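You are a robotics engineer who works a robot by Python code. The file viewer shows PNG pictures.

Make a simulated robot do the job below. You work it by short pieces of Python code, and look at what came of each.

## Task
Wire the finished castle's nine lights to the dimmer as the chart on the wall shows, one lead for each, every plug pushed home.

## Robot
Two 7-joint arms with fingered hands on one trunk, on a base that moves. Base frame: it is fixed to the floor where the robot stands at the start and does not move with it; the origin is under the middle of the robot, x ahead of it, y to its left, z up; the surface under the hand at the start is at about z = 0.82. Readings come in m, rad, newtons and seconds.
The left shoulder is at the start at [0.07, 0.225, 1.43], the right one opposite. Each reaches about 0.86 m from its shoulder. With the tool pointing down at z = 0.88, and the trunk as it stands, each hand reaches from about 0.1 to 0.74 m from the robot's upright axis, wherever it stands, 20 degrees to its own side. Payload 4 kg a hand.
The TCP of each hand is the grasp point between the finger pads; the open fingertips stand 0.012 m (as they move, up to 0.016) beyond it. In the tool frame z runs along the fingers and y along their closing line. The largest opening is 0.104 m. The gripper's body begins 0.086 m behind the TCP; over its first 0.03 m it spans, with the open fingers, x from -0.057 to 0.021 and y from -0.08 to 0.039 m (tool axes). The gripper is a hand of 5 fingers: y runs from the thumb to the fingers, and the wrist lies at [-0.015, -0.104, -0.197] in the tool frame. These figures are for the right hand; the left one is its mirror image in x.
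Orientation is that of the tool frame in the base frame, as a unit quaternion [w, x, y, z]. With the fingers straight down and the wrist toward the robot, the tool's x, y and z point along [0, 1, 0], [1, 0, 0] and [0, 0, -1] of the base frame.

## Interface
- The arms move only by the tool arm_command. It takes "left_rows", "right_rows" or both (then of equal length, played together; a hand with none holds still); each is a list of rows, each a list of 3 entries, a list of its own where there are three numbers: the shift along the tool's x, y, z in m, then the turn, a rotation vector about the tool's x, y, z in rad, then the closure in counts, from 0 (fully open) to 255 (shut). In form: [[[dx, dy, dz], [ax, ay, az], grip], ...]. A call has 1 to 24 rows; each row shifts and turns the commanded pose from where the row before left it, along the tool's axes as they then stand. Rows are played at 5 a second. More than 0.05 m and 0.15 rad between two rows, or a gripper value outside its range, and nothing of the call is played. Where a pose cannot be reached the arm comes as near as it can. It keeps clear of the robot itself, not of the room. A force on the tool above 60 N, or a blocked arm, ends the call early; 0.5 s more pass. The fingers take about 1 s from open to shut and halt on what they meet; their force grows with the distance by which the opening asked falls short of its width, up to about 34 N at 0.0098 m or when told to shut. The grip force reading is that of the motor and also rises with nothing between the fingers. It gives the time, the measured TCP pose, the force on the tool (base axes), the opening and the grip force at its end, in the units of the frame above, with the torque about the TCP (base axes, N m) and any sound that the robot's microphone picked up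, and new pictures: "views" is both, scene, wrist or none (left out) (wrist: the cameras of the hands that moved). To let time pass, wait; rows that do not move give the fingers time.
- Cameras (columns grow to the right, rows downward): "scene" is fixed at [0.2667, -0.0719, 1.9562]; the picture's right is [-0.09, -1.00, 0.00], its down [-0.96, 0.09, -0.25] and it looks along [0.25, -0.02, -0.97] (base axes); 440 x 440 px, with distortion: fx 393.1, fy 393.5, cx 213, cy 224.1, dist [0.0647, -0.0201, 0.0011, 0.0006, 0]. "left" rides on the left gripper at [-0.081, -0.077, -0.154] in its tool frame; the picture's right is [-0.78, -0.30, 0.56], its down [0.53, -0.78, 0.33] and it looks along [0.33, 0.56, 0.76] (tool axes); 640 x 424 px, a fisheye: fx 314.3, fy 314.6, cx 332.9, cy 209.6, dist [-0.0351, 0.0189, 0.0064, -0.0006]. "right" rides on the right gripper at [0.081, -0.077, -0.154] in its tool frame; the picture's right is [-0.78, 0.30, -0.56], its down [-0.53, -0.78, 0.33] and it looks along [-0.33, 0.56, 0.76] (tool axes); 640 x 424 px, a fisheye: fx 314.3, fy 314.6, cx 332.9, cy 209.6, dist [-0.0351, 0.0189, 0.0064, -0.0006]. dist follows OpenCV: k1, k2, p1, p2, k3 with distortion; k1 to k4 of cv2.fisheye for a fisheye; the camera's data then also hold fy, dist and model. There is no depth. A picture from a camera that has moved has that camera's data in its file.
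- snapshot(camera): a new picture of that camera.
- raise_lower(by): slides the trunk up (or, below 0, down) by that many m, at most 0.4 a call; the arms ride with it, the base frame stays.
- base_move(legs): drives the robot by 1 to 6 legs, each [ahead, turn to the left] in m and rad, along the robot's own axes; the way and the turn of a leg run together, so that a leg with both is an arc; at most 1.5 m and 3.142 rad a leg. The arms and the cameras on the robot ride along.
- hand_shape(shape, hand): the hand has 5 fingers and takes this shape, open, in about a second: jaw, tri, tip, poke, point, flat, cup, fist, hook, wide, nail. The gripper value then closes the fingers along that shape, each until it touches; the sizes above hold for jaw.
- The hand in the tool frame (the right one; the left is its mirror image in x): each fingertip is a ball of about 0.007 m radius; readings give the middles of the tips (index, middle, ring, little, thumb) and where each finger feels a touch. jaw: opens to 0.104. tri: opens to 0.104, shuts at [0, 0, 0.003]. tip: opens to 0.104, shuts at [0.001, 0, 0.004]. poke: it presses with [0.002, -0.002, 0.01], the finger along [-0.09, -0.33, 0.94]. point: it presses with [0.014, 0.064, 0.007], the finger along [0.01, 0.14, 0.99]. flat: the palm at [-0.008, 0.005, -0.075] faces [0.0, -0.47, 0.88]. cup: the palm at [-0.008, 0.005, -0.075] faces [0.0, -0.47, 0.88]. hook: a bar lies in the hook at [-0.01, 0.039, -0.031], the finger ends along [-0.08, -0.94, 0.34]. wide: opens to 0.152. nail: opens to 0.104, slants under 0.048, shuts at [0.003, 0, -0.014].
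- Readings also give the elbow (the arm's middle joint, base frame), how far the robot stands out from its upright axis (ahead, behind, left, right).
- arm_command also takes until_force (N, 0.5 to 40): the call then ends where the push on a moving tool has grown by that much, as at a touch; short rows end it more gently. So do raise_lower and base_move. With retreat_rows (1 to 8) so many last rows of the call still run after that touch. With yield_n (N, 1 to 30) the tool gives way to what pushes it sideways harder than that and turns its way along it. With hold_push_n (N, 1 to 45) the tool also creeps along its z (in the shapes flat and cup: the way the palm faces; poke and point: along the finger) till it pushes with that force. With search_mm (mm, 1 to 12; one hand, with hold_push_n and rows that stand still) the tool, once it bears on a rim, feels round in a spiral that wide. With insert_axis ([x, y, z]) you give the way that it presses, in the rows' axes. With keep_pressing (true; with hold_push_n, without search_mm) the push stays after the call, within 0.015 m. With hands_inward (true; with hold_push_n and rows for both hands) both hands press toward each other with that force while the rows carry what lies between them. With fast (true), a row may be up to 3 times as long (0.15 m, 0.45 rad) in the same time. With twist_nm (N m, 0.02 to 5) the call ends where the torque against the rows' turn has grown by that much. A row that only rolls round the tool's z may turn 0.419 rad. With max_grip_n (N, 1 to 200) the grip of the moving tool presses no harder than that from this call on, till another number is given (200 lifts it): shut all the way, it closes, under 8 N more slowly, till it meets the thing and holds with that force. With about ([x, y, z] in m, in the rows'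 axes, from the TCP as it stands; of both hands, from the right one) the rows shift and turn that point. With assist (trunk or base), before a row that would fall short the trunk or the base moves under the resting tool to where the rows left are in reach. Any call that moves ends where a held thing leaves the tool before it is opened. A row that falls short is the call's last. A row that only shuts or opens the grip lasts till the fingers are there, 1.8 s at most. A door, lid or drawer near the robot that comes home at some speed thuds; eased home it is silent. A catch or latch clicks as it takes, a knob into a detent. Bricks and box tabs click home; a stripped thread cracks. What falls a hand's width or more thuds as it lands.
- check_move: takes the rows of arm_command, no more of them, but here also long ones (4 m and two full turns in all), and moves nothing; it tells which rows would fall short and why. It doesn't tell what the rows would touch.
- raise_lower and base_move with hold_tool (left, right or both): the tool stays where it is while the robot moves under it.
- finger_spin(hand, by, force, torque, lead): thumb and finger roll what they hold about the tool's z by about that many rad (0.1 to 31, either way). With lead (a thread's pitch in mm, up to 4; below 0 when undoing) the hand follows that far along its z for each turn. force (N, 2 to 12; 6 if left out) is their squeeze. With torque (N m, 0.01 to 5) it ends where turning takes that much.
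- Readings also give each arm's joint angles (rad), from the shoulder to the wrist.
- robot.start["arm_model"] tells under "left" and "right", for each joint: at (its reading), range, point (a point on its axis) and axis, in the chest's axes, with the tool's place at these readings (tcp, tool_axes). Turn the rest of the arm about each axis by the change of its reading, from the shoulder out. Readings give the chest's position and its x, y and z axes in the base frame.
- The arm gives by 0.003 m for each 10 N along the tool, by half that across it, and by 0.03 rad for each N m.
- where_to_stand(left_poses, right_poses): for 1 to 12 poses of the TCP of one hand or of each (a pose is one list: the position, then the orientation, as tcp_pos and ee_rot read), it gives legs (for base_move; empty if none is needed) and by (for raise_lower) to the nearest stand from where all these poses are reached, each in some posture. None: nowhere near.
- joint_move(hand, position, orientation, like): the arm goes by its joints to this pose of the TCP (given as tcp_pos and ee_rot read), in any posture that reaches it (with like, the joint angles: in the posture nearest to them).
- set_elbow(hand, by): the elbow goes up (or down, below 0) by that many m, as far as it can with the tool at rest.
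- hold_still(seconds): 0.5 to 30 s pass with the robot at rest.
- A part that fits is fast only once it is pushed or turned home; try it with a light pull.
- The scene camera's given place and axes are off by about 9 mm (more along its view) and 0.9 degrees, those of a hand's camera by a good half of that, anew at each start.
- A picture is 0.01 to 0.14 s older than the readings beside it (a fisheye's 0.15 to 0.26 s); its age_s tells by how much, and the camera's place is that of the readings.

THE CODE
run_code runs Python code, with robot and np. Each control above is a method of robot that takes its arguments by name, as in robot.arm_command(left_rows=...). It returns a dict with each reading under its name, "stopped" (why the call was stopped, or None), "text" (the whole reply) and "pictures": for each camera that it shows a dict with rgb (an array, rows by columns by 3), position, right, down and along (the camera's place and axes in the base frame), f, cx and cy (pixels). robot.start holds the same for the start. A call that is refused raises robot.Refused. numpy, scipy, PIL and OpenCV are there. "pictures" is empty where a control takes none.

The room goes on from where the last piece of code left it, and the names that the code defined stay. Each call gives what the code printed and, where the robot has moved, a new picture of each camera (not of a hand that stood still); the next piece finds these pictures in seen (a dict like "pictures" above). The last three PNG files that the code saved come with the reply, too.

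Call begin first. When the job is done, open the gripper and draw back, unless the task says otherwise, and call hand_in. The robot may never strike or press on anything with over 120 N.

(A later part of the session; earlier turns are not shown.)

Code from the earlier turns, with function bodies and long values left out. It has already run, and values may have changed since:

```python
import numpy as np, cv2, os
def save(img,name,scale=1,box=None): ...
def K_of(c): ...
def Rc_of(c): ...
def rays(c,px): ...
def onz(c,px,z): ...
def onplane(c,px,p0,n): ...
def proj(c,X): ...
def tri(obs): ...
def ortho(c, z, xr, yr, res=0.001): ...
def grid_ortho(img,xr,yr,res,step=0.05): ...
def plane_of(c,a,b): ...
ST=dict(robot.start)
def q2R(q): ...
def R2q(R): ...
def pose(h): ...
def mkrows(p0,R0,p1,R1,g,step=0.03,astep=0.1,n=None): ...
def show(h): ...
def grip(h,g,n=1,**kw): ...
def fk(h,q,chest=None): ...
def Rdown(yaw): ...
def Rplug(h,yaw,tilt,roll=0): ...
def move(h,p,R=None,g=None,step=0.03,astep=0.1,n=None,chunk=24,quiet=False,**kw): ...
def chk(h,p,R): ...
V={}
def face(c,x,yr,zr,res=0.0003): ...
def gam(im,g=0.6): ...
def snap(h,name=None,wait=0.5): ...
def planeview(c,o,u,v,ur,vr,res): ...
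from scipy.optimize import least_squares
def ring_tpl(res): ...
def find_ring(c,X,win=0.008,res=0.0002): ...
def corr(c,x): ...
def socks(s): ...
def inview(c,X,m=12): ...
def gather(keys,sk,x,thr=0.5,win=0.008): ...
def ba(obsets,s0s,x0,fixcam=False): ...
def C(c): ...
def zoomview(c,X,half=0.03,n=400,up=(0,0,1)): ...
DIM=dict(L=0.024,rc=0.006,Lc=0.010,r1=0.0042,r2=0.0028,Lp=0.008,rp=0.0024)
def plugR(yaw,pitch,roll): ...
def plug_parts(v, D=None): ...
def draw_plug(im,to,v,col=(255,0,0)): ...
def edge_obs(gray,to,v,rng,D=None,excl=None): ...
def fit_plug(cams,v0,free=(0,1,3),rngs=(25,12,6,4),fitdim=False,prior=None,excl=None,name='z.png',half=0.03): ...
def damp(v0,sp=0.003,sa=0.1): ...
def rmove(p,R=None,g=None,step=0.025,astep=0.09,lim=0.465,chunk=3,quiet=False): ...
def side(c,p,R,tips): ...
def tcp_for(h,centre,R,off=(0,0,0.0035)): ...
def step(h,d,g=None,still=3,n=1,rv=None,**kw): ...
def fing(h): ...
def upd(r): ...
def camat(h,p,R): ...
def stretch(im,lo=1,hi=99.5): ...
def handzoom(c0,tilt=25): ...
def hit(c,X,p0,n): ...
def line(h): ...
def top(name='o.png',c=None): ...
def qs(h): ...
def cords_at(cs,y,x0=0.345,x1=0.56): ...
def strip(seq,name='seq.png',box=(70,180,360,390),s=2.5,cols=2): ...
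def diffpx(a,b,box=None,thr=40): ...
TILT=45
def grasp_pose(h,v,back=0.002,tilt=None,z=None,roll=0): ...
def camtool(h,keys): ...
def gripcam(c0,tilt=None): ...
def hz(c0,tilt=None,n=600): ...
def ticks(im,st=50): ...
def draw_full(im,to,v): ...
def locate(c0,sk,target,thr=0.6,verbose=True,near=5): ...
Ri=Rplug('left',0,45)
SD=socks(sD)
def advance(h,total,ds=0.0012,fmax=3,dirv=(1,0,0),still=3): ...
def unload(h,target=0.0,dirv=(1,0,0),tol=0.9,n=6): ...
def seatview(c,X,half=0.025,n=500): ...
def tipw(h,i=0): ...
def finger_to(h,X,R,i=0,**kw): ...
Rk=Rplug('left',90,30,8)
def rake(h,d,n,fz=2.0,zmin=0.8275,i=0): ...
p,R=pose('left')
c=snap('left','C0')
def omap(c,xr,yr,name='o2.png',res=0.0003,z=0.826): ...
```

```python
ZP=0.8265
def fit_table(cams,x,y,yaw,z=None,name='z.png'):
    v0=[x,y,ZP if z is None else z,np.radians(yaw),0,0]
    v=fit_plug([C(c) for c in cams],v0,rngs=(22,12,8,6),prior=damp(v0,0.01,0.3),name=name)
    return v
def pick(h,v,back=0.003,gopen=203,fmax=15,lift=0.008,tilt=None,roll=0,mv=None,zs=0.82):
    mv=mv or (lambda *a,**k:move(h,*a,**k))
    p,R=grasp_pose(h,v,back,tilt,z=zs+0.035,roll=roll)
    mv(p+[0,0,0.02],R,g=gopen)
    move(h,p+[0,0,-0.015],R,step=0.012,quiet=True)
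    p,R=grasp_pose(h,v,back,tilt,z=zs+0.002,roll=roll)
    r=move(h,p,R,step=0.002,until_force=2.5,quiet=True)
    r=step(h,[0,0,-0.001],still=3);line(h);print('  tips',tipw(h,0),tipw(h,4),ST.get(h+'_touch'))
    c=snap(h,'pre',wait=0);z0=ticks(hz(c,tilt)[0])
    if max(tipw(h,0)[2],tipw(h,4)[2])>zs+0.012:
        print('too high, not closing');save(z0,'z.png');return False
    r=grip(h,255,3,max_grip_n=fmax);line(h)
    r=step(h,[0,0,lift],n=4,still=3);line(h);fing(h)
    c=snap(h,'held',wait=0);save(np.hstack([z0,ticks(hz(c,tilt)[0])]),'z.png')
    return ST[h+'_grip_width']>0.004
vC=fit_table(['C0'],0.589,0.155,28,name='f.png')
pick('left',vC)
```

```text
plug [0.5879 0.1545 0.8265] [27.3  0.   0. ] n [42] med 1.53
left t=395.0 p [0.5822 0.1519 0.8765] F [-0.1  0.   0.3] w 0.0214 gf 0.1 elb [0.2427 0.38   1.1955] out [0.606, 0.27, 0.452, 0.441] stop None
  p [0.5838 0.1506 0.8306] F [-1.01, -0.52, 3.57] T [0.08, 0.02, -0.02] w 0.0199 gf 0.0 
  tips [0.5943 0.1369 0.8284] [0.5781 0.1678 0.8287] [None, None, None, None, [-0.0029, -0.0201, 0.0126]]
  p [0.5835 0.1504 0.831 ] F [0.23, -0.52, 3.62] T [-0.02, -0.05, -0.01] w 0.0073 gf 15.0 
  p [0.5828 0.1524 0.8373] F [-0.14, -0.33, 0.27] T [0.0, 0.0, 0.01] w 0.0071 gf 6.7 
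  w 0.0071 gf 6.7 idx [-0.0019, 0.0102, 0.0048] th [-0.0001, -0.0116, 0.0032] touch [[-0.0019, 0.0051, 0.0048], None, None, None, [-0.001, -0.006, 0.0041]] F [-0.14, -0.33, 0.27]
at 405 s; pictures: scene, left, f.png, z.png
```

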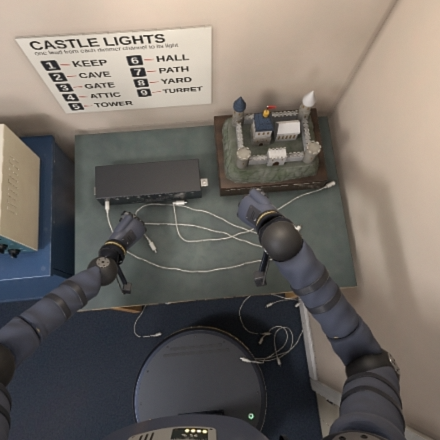

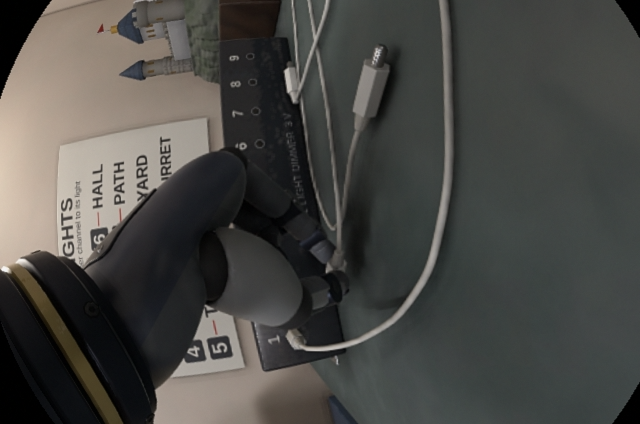

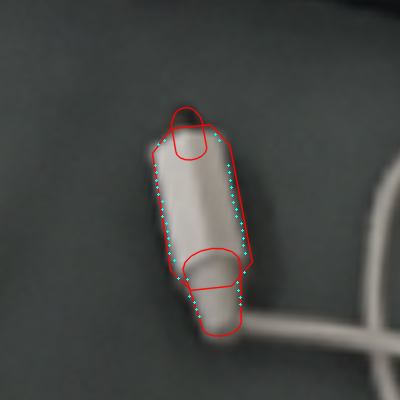

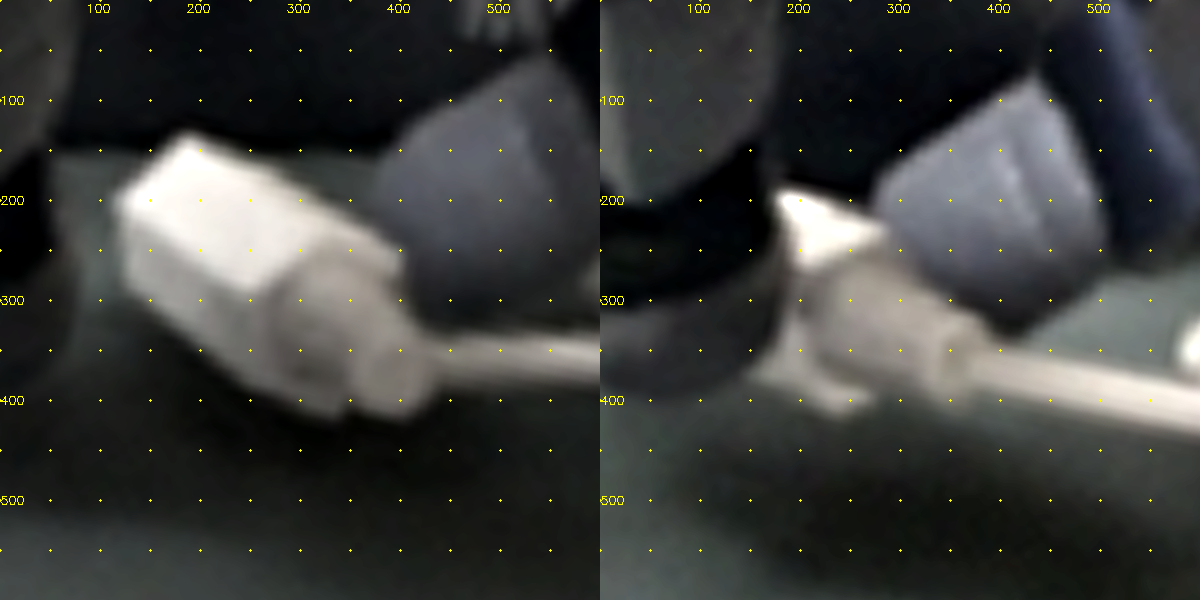

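```python
def inhand(c0,rear,end,yc=None,roll=0.5,tilt=None,name='z.png'):
    h=c0['hand'];im,to,back,c=hz(c0,tilt);s=1 if h=='left' else -1
    G=Rplug(h,0,TILT if tilt is None else tilt)
    tips=c0['tips'][[0,4]]@G.T;mid=tips.mean(0)
    if yc is None: yc=0.5*(mid[1]+s*0.0006)
    def pts(u):
        R=plugR(u[3],u[4],0);a=R[:,0];cen=u[:3]
        return cen,a,np.array([cen-a*DIM['L']/2,cen-a*(DIM['L']/2+DIM['Lc'])])
    def res(u):
        cen,a,Q=pts(u);yy=cen[1]+a[1]*(mid[0]-cen[0])/a[0]
        return np.r_[(to(Q)-np.array([rear,end])).ravel()/4,(yy-yc)/0.0004,u[3]/0.06,u[4]/0.15,(u[0]-0.006)/0.005]
    so=least_squares(res,[0.006,0,-0.004,0,0],x_scale=[.001]*3+[.05]*2)
    cen,a,Q=pts(so.x);pin=cen+a*(DIM['L']/2+DIM['Lp'])
    print('centre',cen*1000,'yaw,pitch',np.degrees(so.x[3:]).round(1),'pin',pin*1000,'tips mid',mid*1000)
    if name: save(np.hstack([ticks(im),draw_full(im,to,np.r_[so.x,roll])]),name)
    return dict(cen=cen,yaw=so.x[3],pitch=so.x[4],pin=pin,G=G)
inhand(V['D4'],(298,325),(375,368),name=None)
gC=inhand(V['held'],(258,328),(352,360),roll=0.2)
```

```text
centre [ 5.59    0.8392 -4.2674] yaw,pitch [-1.5 -1.9] pin [25.0722  0.3162 -4.9163] tips mid [ 1.096   1.35   -1.8738]
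centre [11.6226  1.3932 -6.6267] yaw,pitch [ 4.  -4.1] pin [31.025   2.7383 -8.0369] tips mid [ 2.1213  0.7    -3.5355]
at 405 s; pictures: z.png
```

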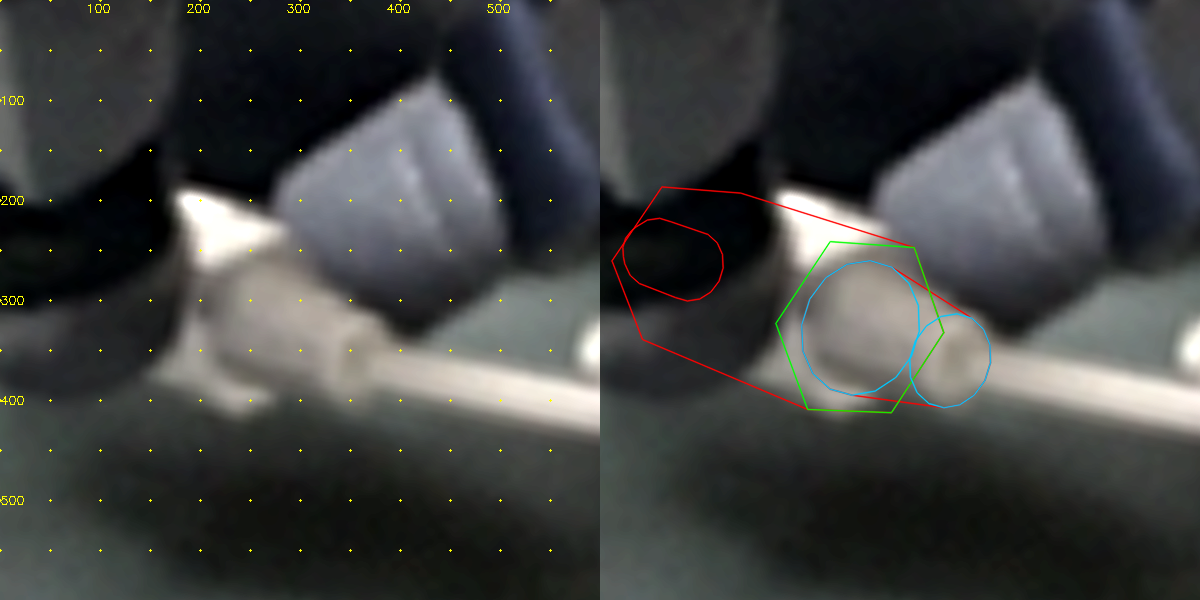

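```python
def regrip(h,fwd,gopen=210,fmax=15,lift=0.008,side=0.0):
    p,R=pose(h)
    move(h,p+[0,0,-0.02],step=0.002,until_force=2.0,quiet=True)
    grip(h,gopen,1)
    a=(R@Rplug(h,0,TILT).T)[:,0];b=np.array([-a[1],a[0],0])
    step(h,[0,0,0.0015],still=0);step(h,a*fwd+b*side,n=2,still=0)
    p,R=pose(h)
    move(h,p+[0,0,-0.008],step=0.002,until_force=2.5,quiet=True)
    step(h,[0,0,-0.001],still=3);line(h)
    c=snap(h,'pre',wait=0);z0=ticks(hz(c)[0])
    r=grip(h,255,3,max_grip_n=fmax);line(h)
    r=step(h,[0,0,lift],n=4,still=3);line(h);fing(h)
    c=snap(h,'held',wait=0);save(np.hstack([z0,ticks(hz(c)[0])]),'z.png')
regrip('left',0.006)
```

```text
p [0.5889 0.1532 0.8317] F [-0.5, -0.22, 3.02] T [0.0, -0.01, -0.03] w 0.0156 gf 0.1 
  p [0.5884 0.1545 0.8304] F [0.38, 0.04, 2.93] T [-0.02, -0.01, -0.03] w 0.0161 gf 15.5 
  p [0.5883 0.155  0.8358] F [-0.02, -0.22, 0.05] T [0.01, 0.0, 0.01] w 0.0141 gf 6.8 
  w 0.0141 gf 6.8 idx [-0.0008, 0.0125, 0.0023] th [-0.0015, -0.0101, 0.0016] touch [[-0.002, 0.0073, 0.0042], None, None, None, [-0.0018, -0.0036, 0.0039]] F [-0.02, -0.22, 0.05]
at 420 s; pictures: scene, left, z.png
```

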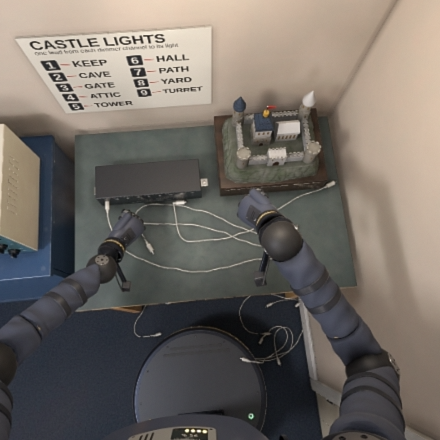

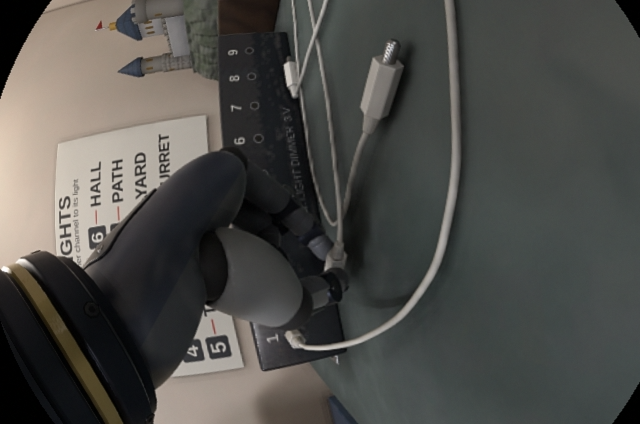

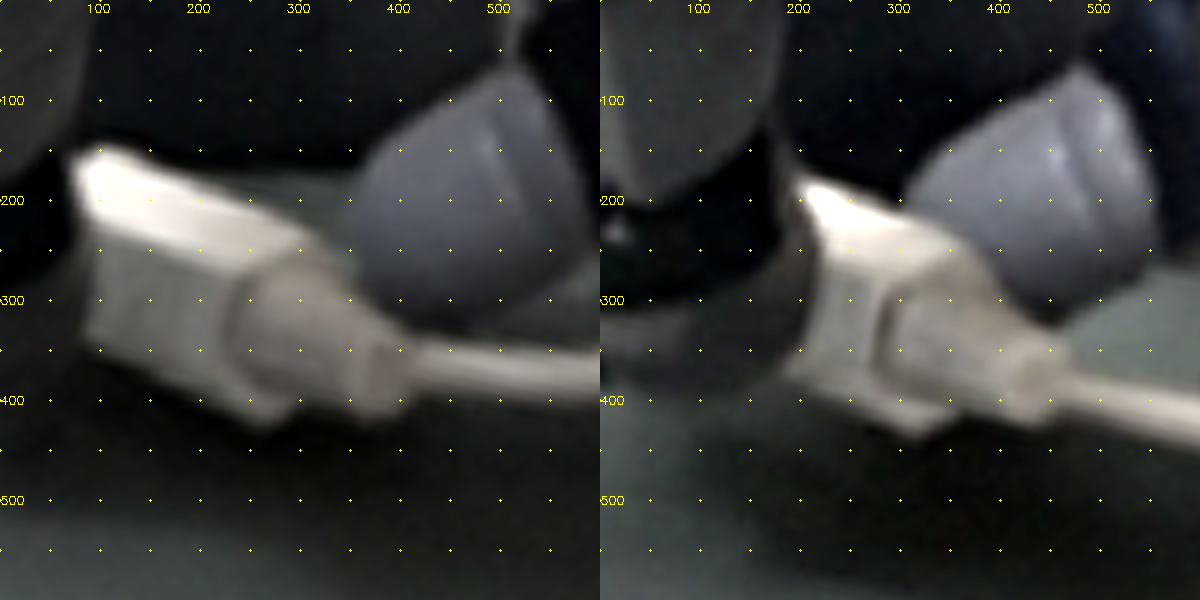

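```python
def snap(h,name=None,wait=0.5):
    if wait: upd(robot.hold_still(seconds=wait))
    r=robot.snapshot(camera=h)
    c=dict(r['pictures'][h])
    if h!='scene':
        c['tcp'],c['Rt']=pose(h); c['q']=ST[h+'_joint angles']; c['tips']=np.array(ST[h+'_fingertips']); c['touch']=ST.get(h+'_touch')
    c['hand']=h
    if name: V[name]=c
    return c
def ymid(c0,tilt=None):
    h=c0['hand'];G=Rplug(h,0,TILT if tilt is None else tilt);ys=[(c0['tips'][[0,4]]@G.T).mean(0)[1]]
    t=c0.get('touch')
    if t and t[0] is not None and t[4] is not None: ys.append((np.array([t[0],t[4]])@G.T).mean(0)[1])
    return float(np.mean(ys))
move('left',[0.588,0.160,0.866],step=0.008)
move('left',[0.598,SD[1][1],0.866],Ri,step=0.008,astep=0.06)
c=snap('left','held');fing('left');print(ymid(c),locate(c,SD,1)[0]);save(ticks(hz(c)[0]),'z.png')
```

```text
left t=423.2 p [0.5876 0.1605 0.8676] F [-0.2 -0.8 -0.6] w 0.0099 gf 6.6 elb [0.2346 0.3715 1.1847] out [0.606, 0.27, 0.449, 0.441] stop None
left t=425.5 p [0.5989 0.1724 0.8666] F [-0.6  0.1  0.2] w 0.0095 gf 6.7 elb [0.2468 0.3876 1.2065] out [0.615, 0.27, 0.46, 0.441] stop None
  w 0.0095 gf 7.2 idx [-0.001, 0.0114, 0.0038] th [0.0003, -0.0102, 0.0022] touch [[-0.0022, 0.0075, 0.0041], None, None, None, [-0.0011, -0.0036, 0.0041]] F [0.21, -0.11, -0.23]
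  rings [(6, 0.73), (7, 0.72)] shift [-0.2978 -0.1638 -0.5955] res 0.1
-0.001275 [0.599  0.1718 0.8657]
at 427 s; pictures: scene, left, z.png
```

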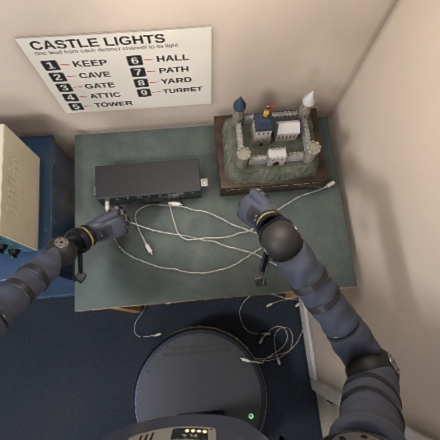

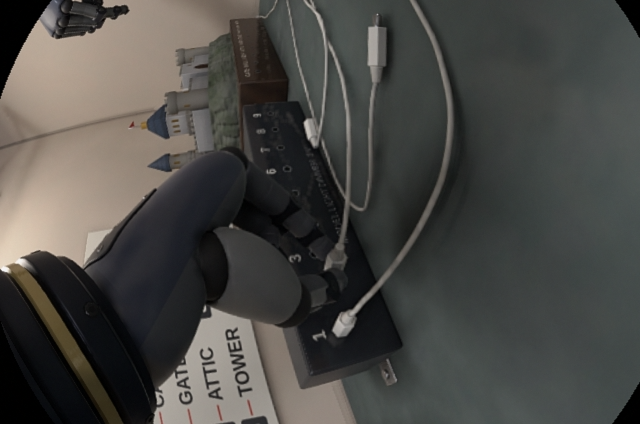

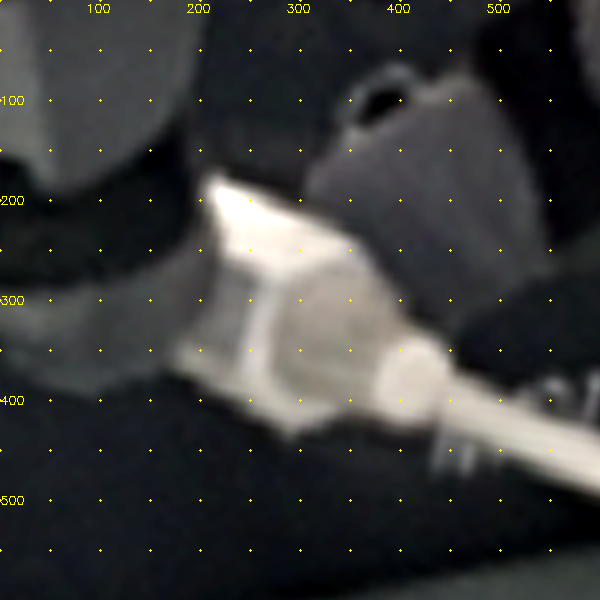

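```python
for k,a,b in (('D12',(335,275),(413,328)),('D11',(328,272),(400,320)),('D7',(302,378),(368,432))):
    g=inhand(V[k],a,b,name=None);p,R=locate(V[k],SD,0,verbose=False)
    Q=R@g['G'].T;front=p+Q@(g['cen']+plugR(g['yaw'],g['pitch'],0)[:,0]*DIM['L']/2)
    print(k,'front of body - socket (mm)',(front-SD[0])*1000)
g=inhand(V['held'],(328,336),(415,380),yc=ymid(V['held']))
```

```text
centre [1.7855 0.3163 0.4269] yaw,pitch [-2.   1.6] pin [21.2669 -0.3512  0.9553] tips mid [ 1.4142  0.2    -2.687 ]
D12 front of body - socket (mm) [-0.6912 -0.9489  0.1327]
centre [ 2.9675 -0.0761 -0.0152] yaw,pitch [-3.3  0. ] pin [22.4345 -1.2091 -0.01  ] tips mid [ 1.9092 -0.5    -2.192 ]
D11 front of body - socket (mm) [-5.7505 -1.6382 -0.6293]
centre [ 5.2666  0.2734 -7.046 ] yaw,pitch [-4.3  0.4] pin [24.7118 -1.1822 -6.925 ] tips mid [ 1.0253  0.65   -2.5102]
D7 front of body - socket (mm) [-1.1859 -2.2534 -3.4352]
centre [ 6.4004 -1.2013 -5.3988] yaw,pitch [ 0.8 -1.3] pin [25.8935 -0.9219 -5.8356] tips mid [ 1.8738 -0.6    -2.3688]
at 427 s; pictures: z.png
```

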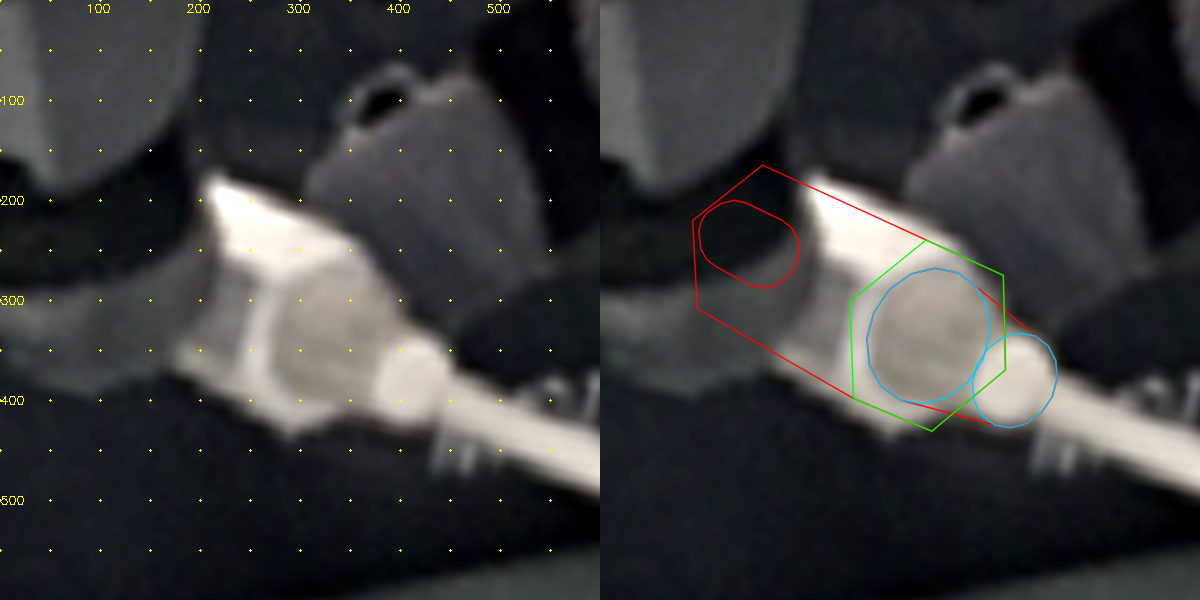

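```python
BIAS={'left':np.array([0,-0.001,0.0]),'right':np.zeros(3)}
def stage1(h,g,sk,idx,Rn,fmax=6.0,yawn=0.0,near=5):
    """start the pin into socket idx; Rn = wanted tool orientation for a plug that sits straight"""
    ax=np.array([np.cos(yawn),np.sin(yawn),0])
    G=g['G'];Rp=plugR(0.6*g['yaw'],0.6*g['pitch'],0)
    R=Rn@G.T@Rp.T@G
    tp=sk[idx]+BIAS[h]-R@G.T@g['pin']
    move(h,tp-ax*0.005,R,step=0.006,quiet=True)
    for it in range(2):
        c=snap(h,'s1');p,Rm=locate(c,sk,idx,near=near)
        e=sk[idx]+BIAS[h]-(p+Rm@G.T@g['pin'])-ax*0.003
        print('  err mm',e*1000)
        step(h,e,still=2)
        if np.abs(e[1:]).max()<0.0009: break
    z0=ticks(hz(c)[0])
    res=advance(h,0.018,ds=0.0015,fmax=fmax,dirv=ax)
    c=snap(h,'s2',wait=0);p,Rm=locate(c,sk,idx,near=near);print(res,'TCP past first-touch position (mm)',(p-tp)*1000)
    save(np.hstack([z0,ticks(hz(c)[0])]),'z.png')
    return res
def pulltest(h,ax=(1,0,0),n=8,need=0.7):
    ax=np.array(ax,float)
    for i in range(n):
        f=np.dot(ST[h+'_mean force'],ax)
        step(h,-ax*(0.002 if f<-3.5 else 0.0008),still=4);line(h)
        f=np.dot(ST[h+'_mean force'],ax)
        if f>need: return True
    return False
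stage1('left',g,SD,1,Ri)
```

```text
rings [(5, 0.79), (6, 0.77), (7, 0.66)] shift [-1.2362 -0.9691 -0.3608] res 1.6
  err mm [3.4137 0.4831 1.3974]
  rings [(5, 0.79), (6, 0.62), (7, 0.67)] shift [-1.8601 -1.0048 -0.4105] res 0.7
  err mm [-0.1912 -0.0101 -0.4221]
  p [0.6144 0.1732 0.8668] F [0.21, -0.02, -0.2] T [0.03, 0.0, -0.02] w 0.0077 gf 6.9 
  p [0.6139 0.1741 0.8665] F [0.04, 0.02, 0.01] T [-0.02, 0.04, -0.07] w 0.0079 gf 6.5 
  p [0.6133 0.1724 0.867 ] F None T [-0.03, -0.02, 0.02] w 0.0001 gf 3.8 stopped in row 2 (left hand): the held thing left the tool; the commanded pose is now the measured one
  rings [(4, 0.73), (5, 0.75), (7, 0.72)] shift [-0.7482 -0.2152  0.2598] res 0.9
lost TCP past first-touch position (mm) [-0.133   0.3161 -0.4548]
at 439 s; pictures: scene, left, z.png
```

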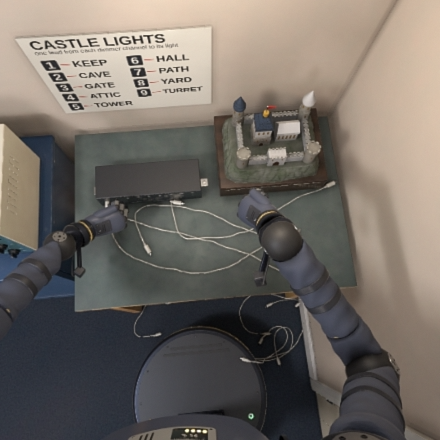

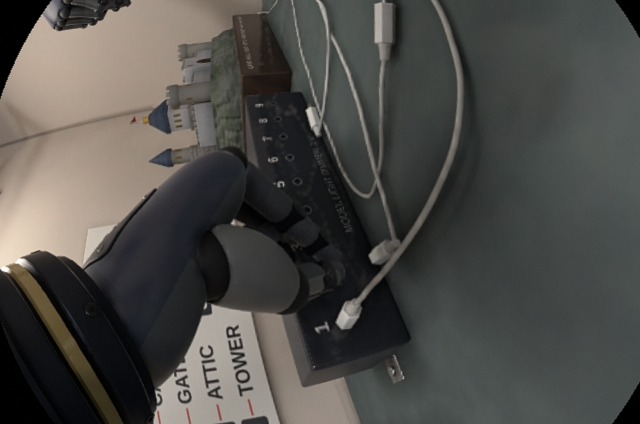

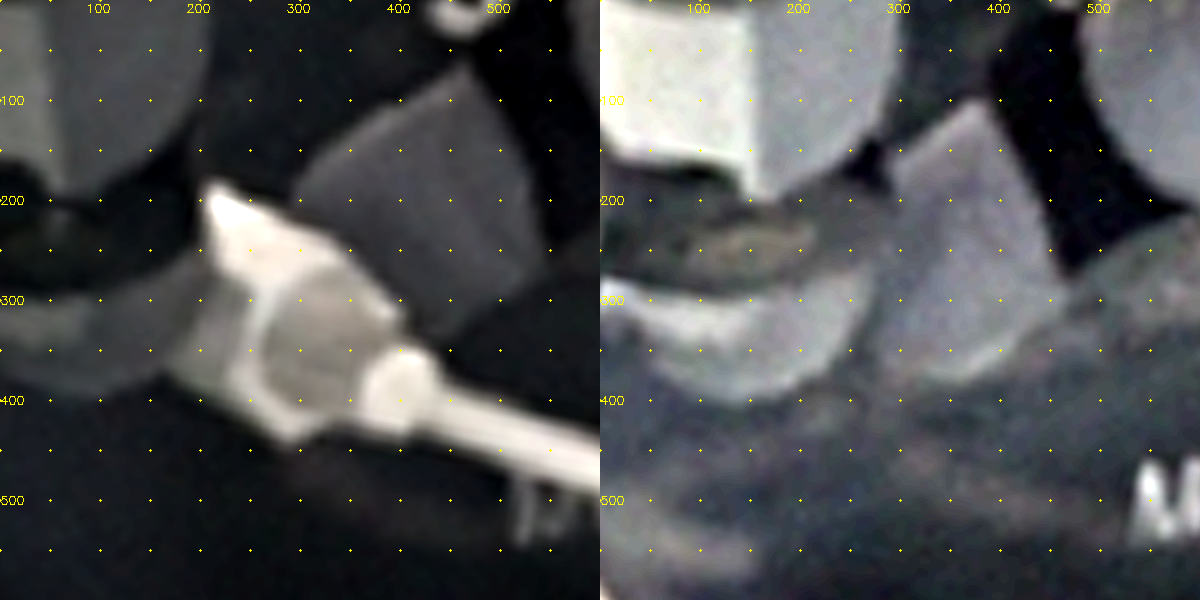

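```python
move('left',[0.59,0.165,0.885],g=203,step=0.012)
move('left',[0.57,0.13,0.92],Rplug('left',40,25),step=0.03,astep=0.12)
c=snap('left','C1');s1=qs('scene');c2=snap('left','C2',wait=1.0);s2=qs('scene');print(diffpx(c,c2),diffpx(s1,s2))
top(c=s2);omap(c2,(0.44,0.66),(-0.06,0.26));
```

```text
left t=442.2 p [0.5902 0.1672 0.8853] F [0.7 0.7 0.4] w 0.0181 gf 0.0 elb [0.2464 0.4064 1.2156] out [0.607, 0.27, 0.476, 0.441] stop None
left t=444.3 p [0.5703 0.1309 0.9203] F [ 0.3 -0.1  0. ] w 0.02 gf 0.1 elb [0.3224 0.3846 1.2852] out [0.609, 0.27, 0.46, 0.441] stop None
481 5
at 448 s; pictures: scene, left, o.png, o2.png
```

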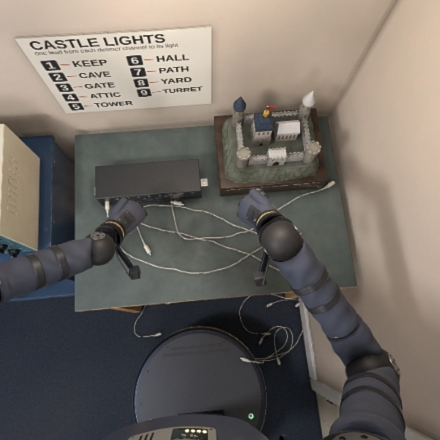

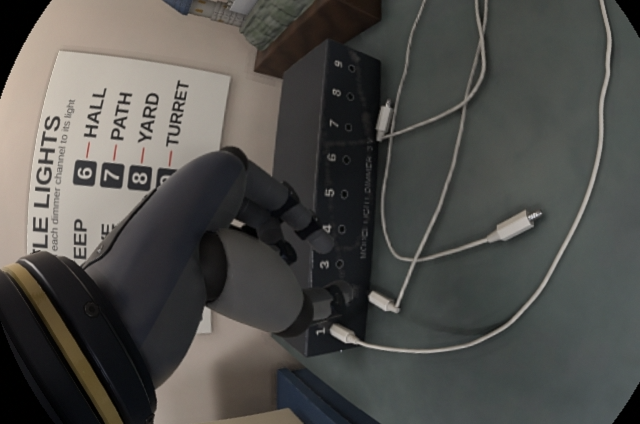

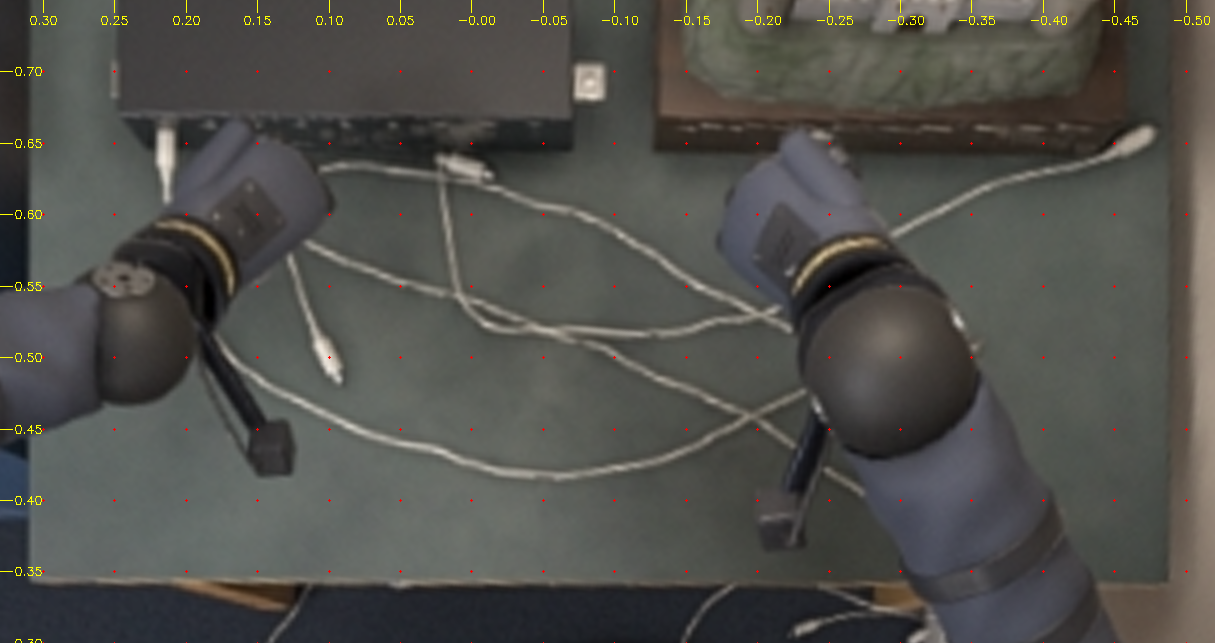

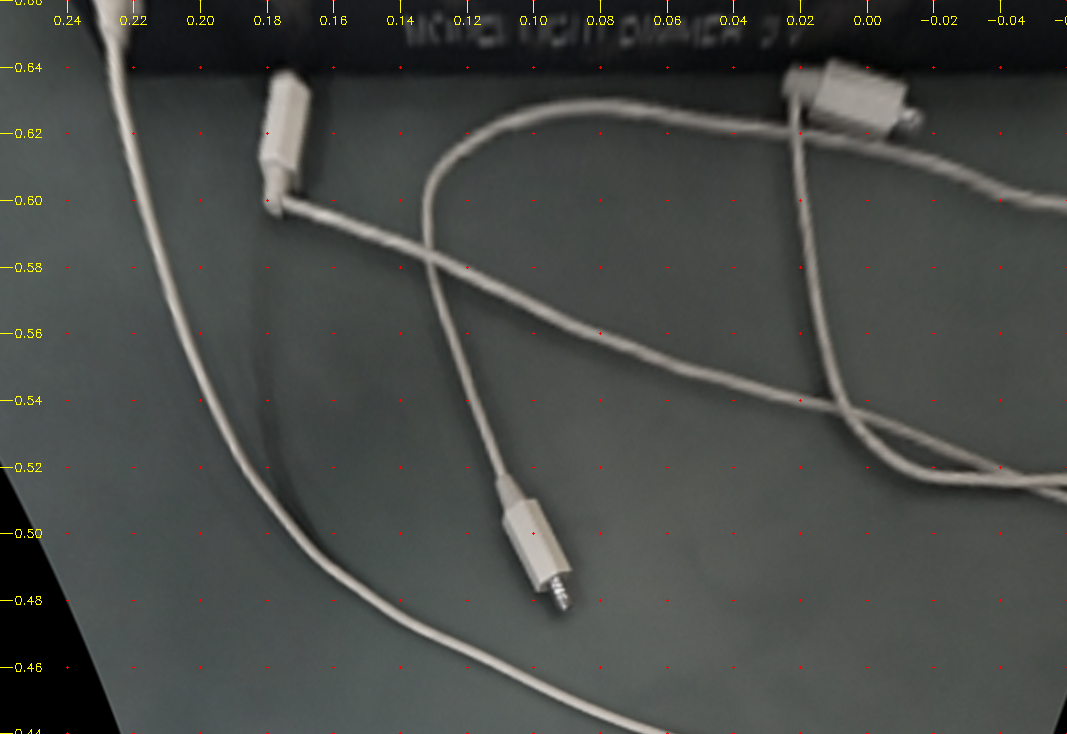

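```python
Rk=Rplug('left',80,38,8)
move('left',[0.55,0.15,0.92],Rk,g=0,step=0.03,astep=0.12);grip('left',0,1)
finger_to('left',[0.607,0.160,0.87],Rk)
finger_to('left',[0.607,0.160,0.822],Rk,step=0.003,until_force=2.5);print(tipw('left'))
step('left',[0,0,-0.0005],still=2);line('left')
rake('left',[-0.045,-0.018,0],6,fz=1.2,zmin=0.8262)
p,R=pose('left');move('left',p+[0.002,0,0.04],step=0.01)
move('left',[0.56,0.13,0.92],Rplug('left',40,20),g=203,step=0.03,astep=0.12)
c=snap('left','C0');omap(c,(0.44,0.66),(-0.06,0.26));
```

```text
left t=452.4 p [0.5505 0.1468 0.9211] F [-0.1 -0.2 -0.3] w 0.1021 gf 0.0 elb [0.3344 0.3023 1.2484] out [0.615, 0.27, 0.374, 0.441] stop None
left t=454.1 p [0.5498 0.1684 0.88  ] F [ 0.2 -0.4  0.4] w 0.1021 gf 0.2 elb [0.3296 0.2969 1.2361] out [0.616, 0.27, 0.373, 0.441] stop None
left t=458.3 p [0.5538 0.1677 0.8363] F [0.1 1.3 0.9] w 0.1026 gf 0.0 elb [0.316  0.2691 1.2102] out [0.62, 0.27, 0.346, 0.441] stop stopped in row 17 (left hand): the force on the tool changed by as much as was asked; the commanded pose now lies on the row's line, as far along as the tool got
[0.609  0.1597 0.8266]
  p [0.5536 0.1686 0.8347] F [0.0, -0.37, 1.55] T [-0.02, -0.08, -0.02] w 0.1041 gf 0.0 
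  tip [0.6017 0.1591 0.8261] F [0.1, 0.06, 1.33] 
  tip [0.5966 0.1534 0.8261] F [0.18, 0.01, 1.29] 
  tip [0.5905 0.1505 0.8261] F [0.28, -0.28, 0.87] 
  tip [0.5716 0.1518 0.8267] F [0.93, 0.12, 3.25] 
  tip [0.5645 0.1458 0.8272] F [1.14, 0.05, 3.11] 
  tip [0.5562 0.1425 0.8281] F [-0.29, 0.58, 1.47] 
left t=469.2 p [0.5089 0.1508 0.8773] F [-0.6  0.5 -0.2] w 0.0931 gf 0.1 elb [0.3141 0.3021 1.2241] out [0.575, 0.27, 0.377, 0.441] stop None
left t=471.4 p [0.5607 0.1307 0.921 ] F [-0.9  0.3 -0.3] w 0.0198 gf 0.1 elb [0.3202 0.3931 1.2912] out [0.602, 0.27, 0.469, 0.441] stop None
at 473 s; pictures: scene, left, o2.png
```

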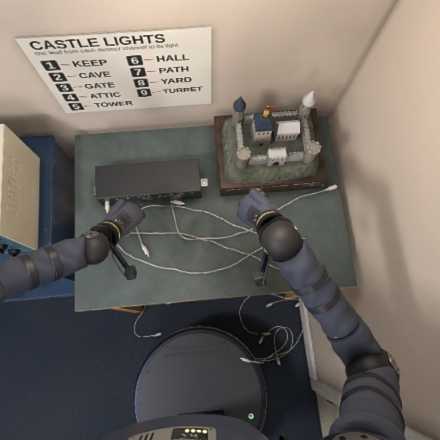

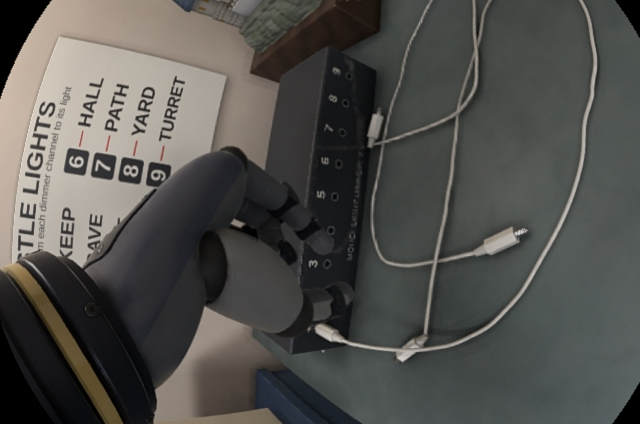

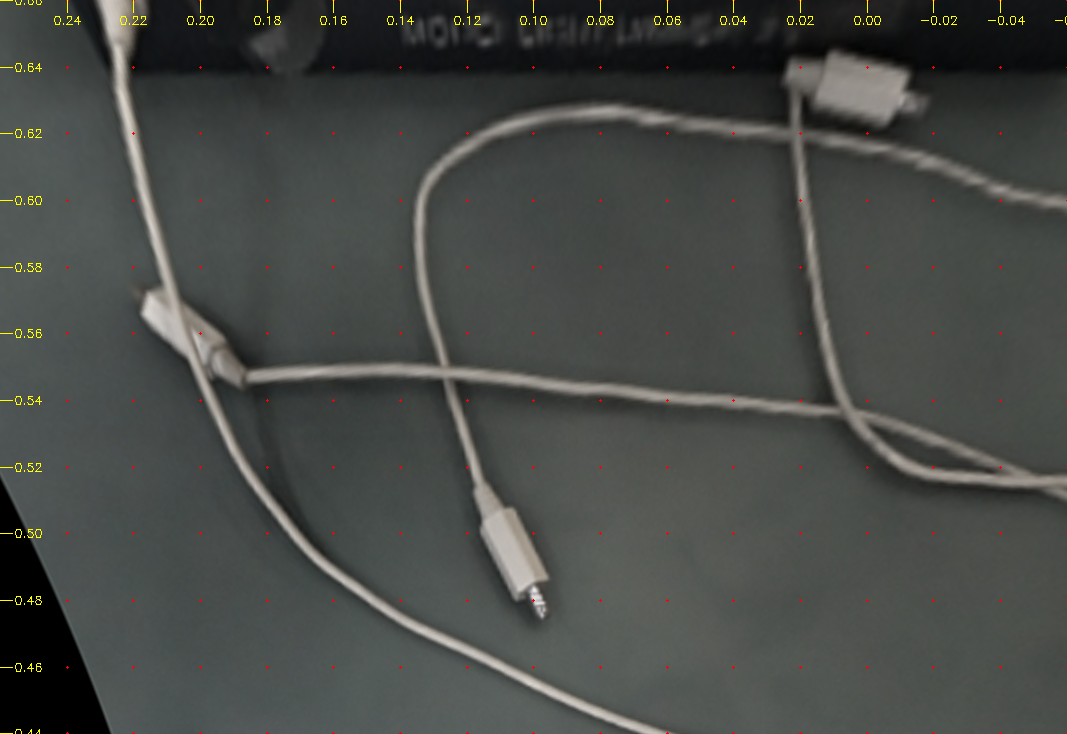

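```python
vv=np.array([0.548,0.166,0.825,np.radians(90),0,0])
p,R=grasp_pose('left',vv,0,52,z=0.86)
move('left',p+[0,0,0.03],R,g=208,step=0.03,astep=0.12)
move('left',p+[0,0,-0.015],R,step=0.012)
p,R=grasp_pose('left',vv,0,52,z=0.822)
move('left',p,R,step=0.002,until_force=2.5)
step('left',[0,0,-0.001],still=3);line('left');fing('left')
c=snap('left','pre',wait=0);z0=ticks(hz(c,52)[0])
grip('left',255,3,max_grip_n=4);line('left');fing('left')
step('left',[0.004,-0.012,0.003],n=4,still=2);line('left');fing('left')
c=snap('left','held',wait=0);save(np.hstack([z0,ticks(hz(c,52)[0])]),'z.png')
```

```text
left t=477.5 p [0.5471 0.1612 0.8903] F [-0.1  0.2 -0.3] w 0.0194 gf 0.1 elb [0.3143 0.2313 1.209 ] out [0.591, 0.27, 0.308, 0.441] stop None
left t=479.0 p [0.5506 0.164  0.8485] F [ 0.   0.3 -0.2] w 0.0194 gf 0.0 elb [0.2941 0.1972 1.1864] out [0.592, 0.27, 0.308, 0.441] stop None
left t=482.1 p [0.5465 0.1634 0.83  ] F [-0.3 -1.   1.7] w 0.0165 gf 0.1 elb [0.2773 0.1691 1.1786] out [0.589, 0.27, 0.308, 0.441] stop stopped in row 12 (left hand): the force on the tool changed by as much as was asked; the commanded pose now lies on the row's line, as far along as the tool got
  p [0.5477 0.1649 0.8308] F [-0.53, -0.45, 2.61] T [0.07, 0.01, 0.02] w 0.017 gf 0.1 
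  w 0.017 gf 0.1 idx [-0.0006, 0.0162, 0.0041] th [0.0006, -0.0169, 0.003] touch [[-0.0035, 0.0183, 0.0133], None, None, None, [-0.0034, -0.0209, 0.0123]] F [-0.53, -0.45, 2.61]
  p [0.548  0.1644 0.8302] F [1.04, -0.37, 4.44] T [0.04, -0.04, -0.04] w 0.0001 gf 0.2 
  w 0.0001 gf 0.2 idx [-0.0004, 0.0074, 0.0046] th [-0.0005, -0.0072, 0.0029] touch [[-0.0033, 0.0121, 0.0118], None, None, None, None] F [1.04, -0.37, 4.44]
  p [0.551  0.1516 0.8325] F [0.07, 0.22, 0.06] T [0.03, 0.0, -0.01] w 0.0001 gf 3.0 
  w 0.0001 gf 3.0 idx [-0.0015, 0.0034, 0.0037] th [-0.0001, -0.0052, 0.0043] touch None F [0.07, 0.22, 0.06]
at 488 s; pictures: scene, left, z.png
```

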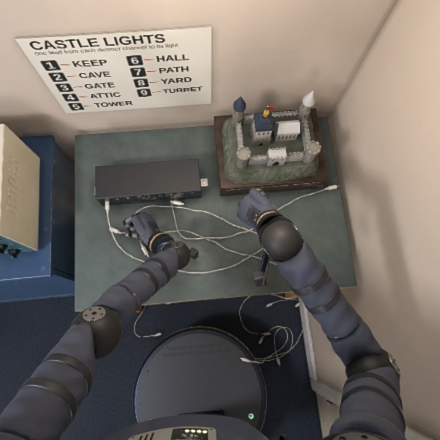

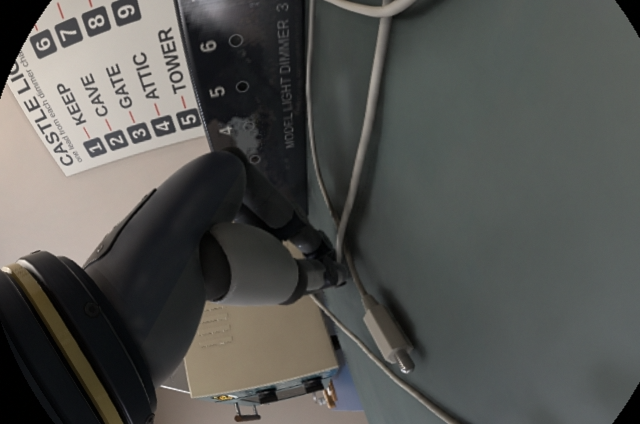

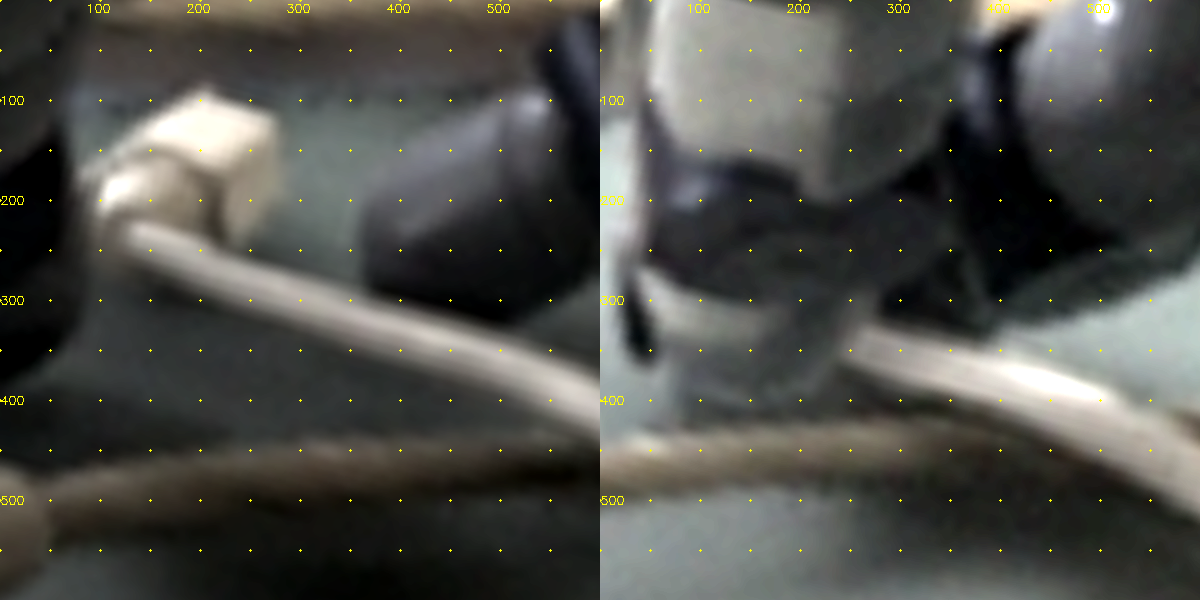

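```python
step('left',[0.010,-0.036,0.002],n=8,still=1);line('left')
grip('left',203,1)
p,R=pose('left');move('left',p+[0,-0.005,0.04],step=0.012)
move('left',[0.55,0.13,0.92],Rplug('left',55,20),g=203,step=0.03,astep=0.12)
c=snap('left','C0');omap(c,(0.44,0.66),(-0.06,0.26));
```

```text
p [0.5523 0.1472 0.8319] F None T [0.0, -0.01, -0.03] w 0.0001 gf 3.3 
left t=493.9 p [0.5522 0.1434 0.8733] F [ 0.  -0.6  0.2] w 0.0225 gf 0.1 elb [0.2933 0.1993 1.1865] out [0.596, 0.27, 0.308, 0.44] stop None
left t=495.9 p [0.549  0.1289 0.9192] F [-1.1 -0.4  0.4] w 0.0225 gf 0.1 elb [0.2887 0.3851 1.2439] out [0.591, 0.27, 0.455, 0.44] stop None
at 497 s; pictures: scene, left, o2.png
```

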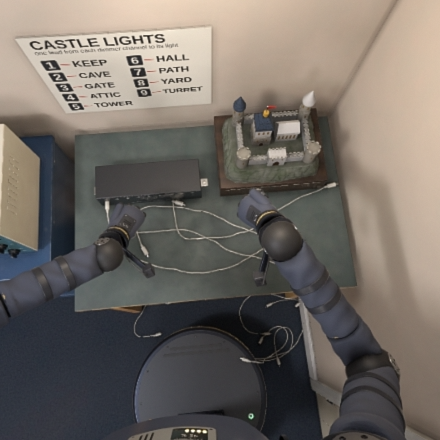

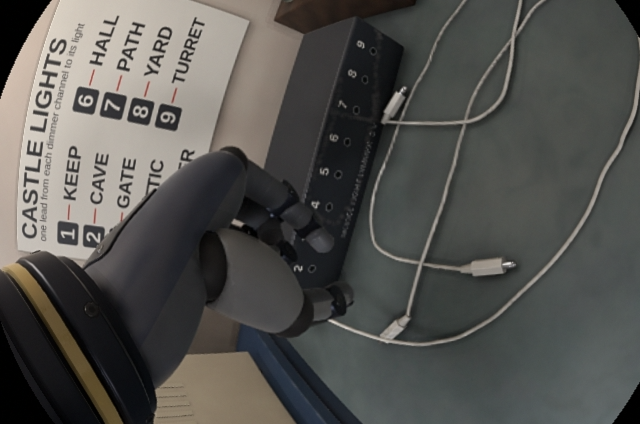

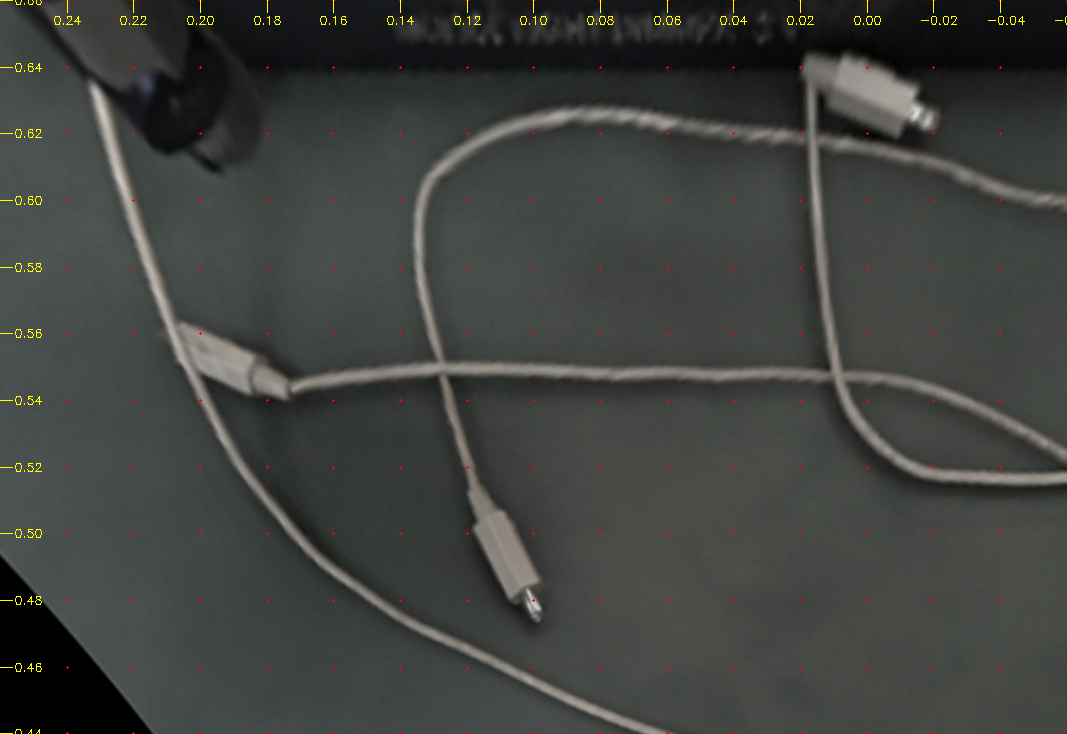

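```python
def tail(r):
    print([l for l in r['text'].split('\n') if not l.startswith(('left_','right_','chest','clock','trunk','robot x','stands','left joints','right joints'))])
vv=np.array([0.547,0.158,0.825,np.radians(92),0,0])
p,R=grasp_pose('left',vv,0,52,z=0.86)
move('left',p+[0,0,0.03],R,g=208,step=0.03,astep=0.12)
move('left',p+[0,0,-0.015],R,step=0.012)
p,R=grasp_pose('left',vv,0,52,z=0.822)
move('left',p,R,step=0.002,until_force=2.5)
step('left',[0,0,-0.0005],still=3);line('left')
grip('left',248,3,max_grip_n=4);line('left');fing('left')
r=step('left',[0.012,-0.04,0.002],n=10,still=2);line('left');fing('left');tail(r)
c=snap('left','held',wait=0);save(ticks(hz(c,52)[0]),'z.png')
```

```text
left t=501.9 p [0.5478 0.1565 0.8929] F [-1.  -0.3 -0.1] w 0.0188 gf 0.0 elb [0.3001 0.2201 1.19  ] out [0.592, 0.27, 0.308, 0.441] stop None
left t=503.4 p [0.5476 0.1544 0.8464] F [0.4 0.5 0.2] w 0.0188 gf 0.1 elb [0.2811 0.1787 1.1825] out [0.591, 0.27, 0.308, 0.441] stop None
left t=506.2 p [0.5469 0.1553 0.8293] F [ 0.6 -0.2  0.8] w 0.0187 gf 0.1 elb [0.2712 0.1325 1.1869] out [0.592, 0.27, 0.308, 0.44] stop None
  p [0.5469 0.155  0.8294] F [0.05, 0.04, 0.4] T [0.01, 0.0, 0.02] w 0.0164 gf 0.1 
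  p [0.5471 0.1549 0.8296] F [0.43, 0.01, 1.35] T [0.01, -0.01, -0.02] w 0.0047 gf 3.0 
  w 0.0047 gf 3.0 idx [-0.0007, 0.0067, 0.0026] th [-0.0001, -0.0083, 0.0023] touch [[-0.0041, 0.0078, 0.0124], None, None, None, None] F [0.43, 0.01, 1.35]
  p [0.5471 0.1549 0.8297] F None T [-0.02, 0.0, 0.0] w 0.0046 gf 2.8 
  w 0.0046 gf 2.8 idx [-0.0012, 0.0057, 0.0035] th [-0.0001, -0.0083, 0.0023] touch [[-0.004, 0.0081, 0.0126], None, None, None, None] F None
["left hand out of reach, approached as far as the arm can: row 1 (row 1: the arm would meet the robot's body; short by 0.004 m and 0.0 rad)"]
at 510 s; pictures: scene, left, z.png
```

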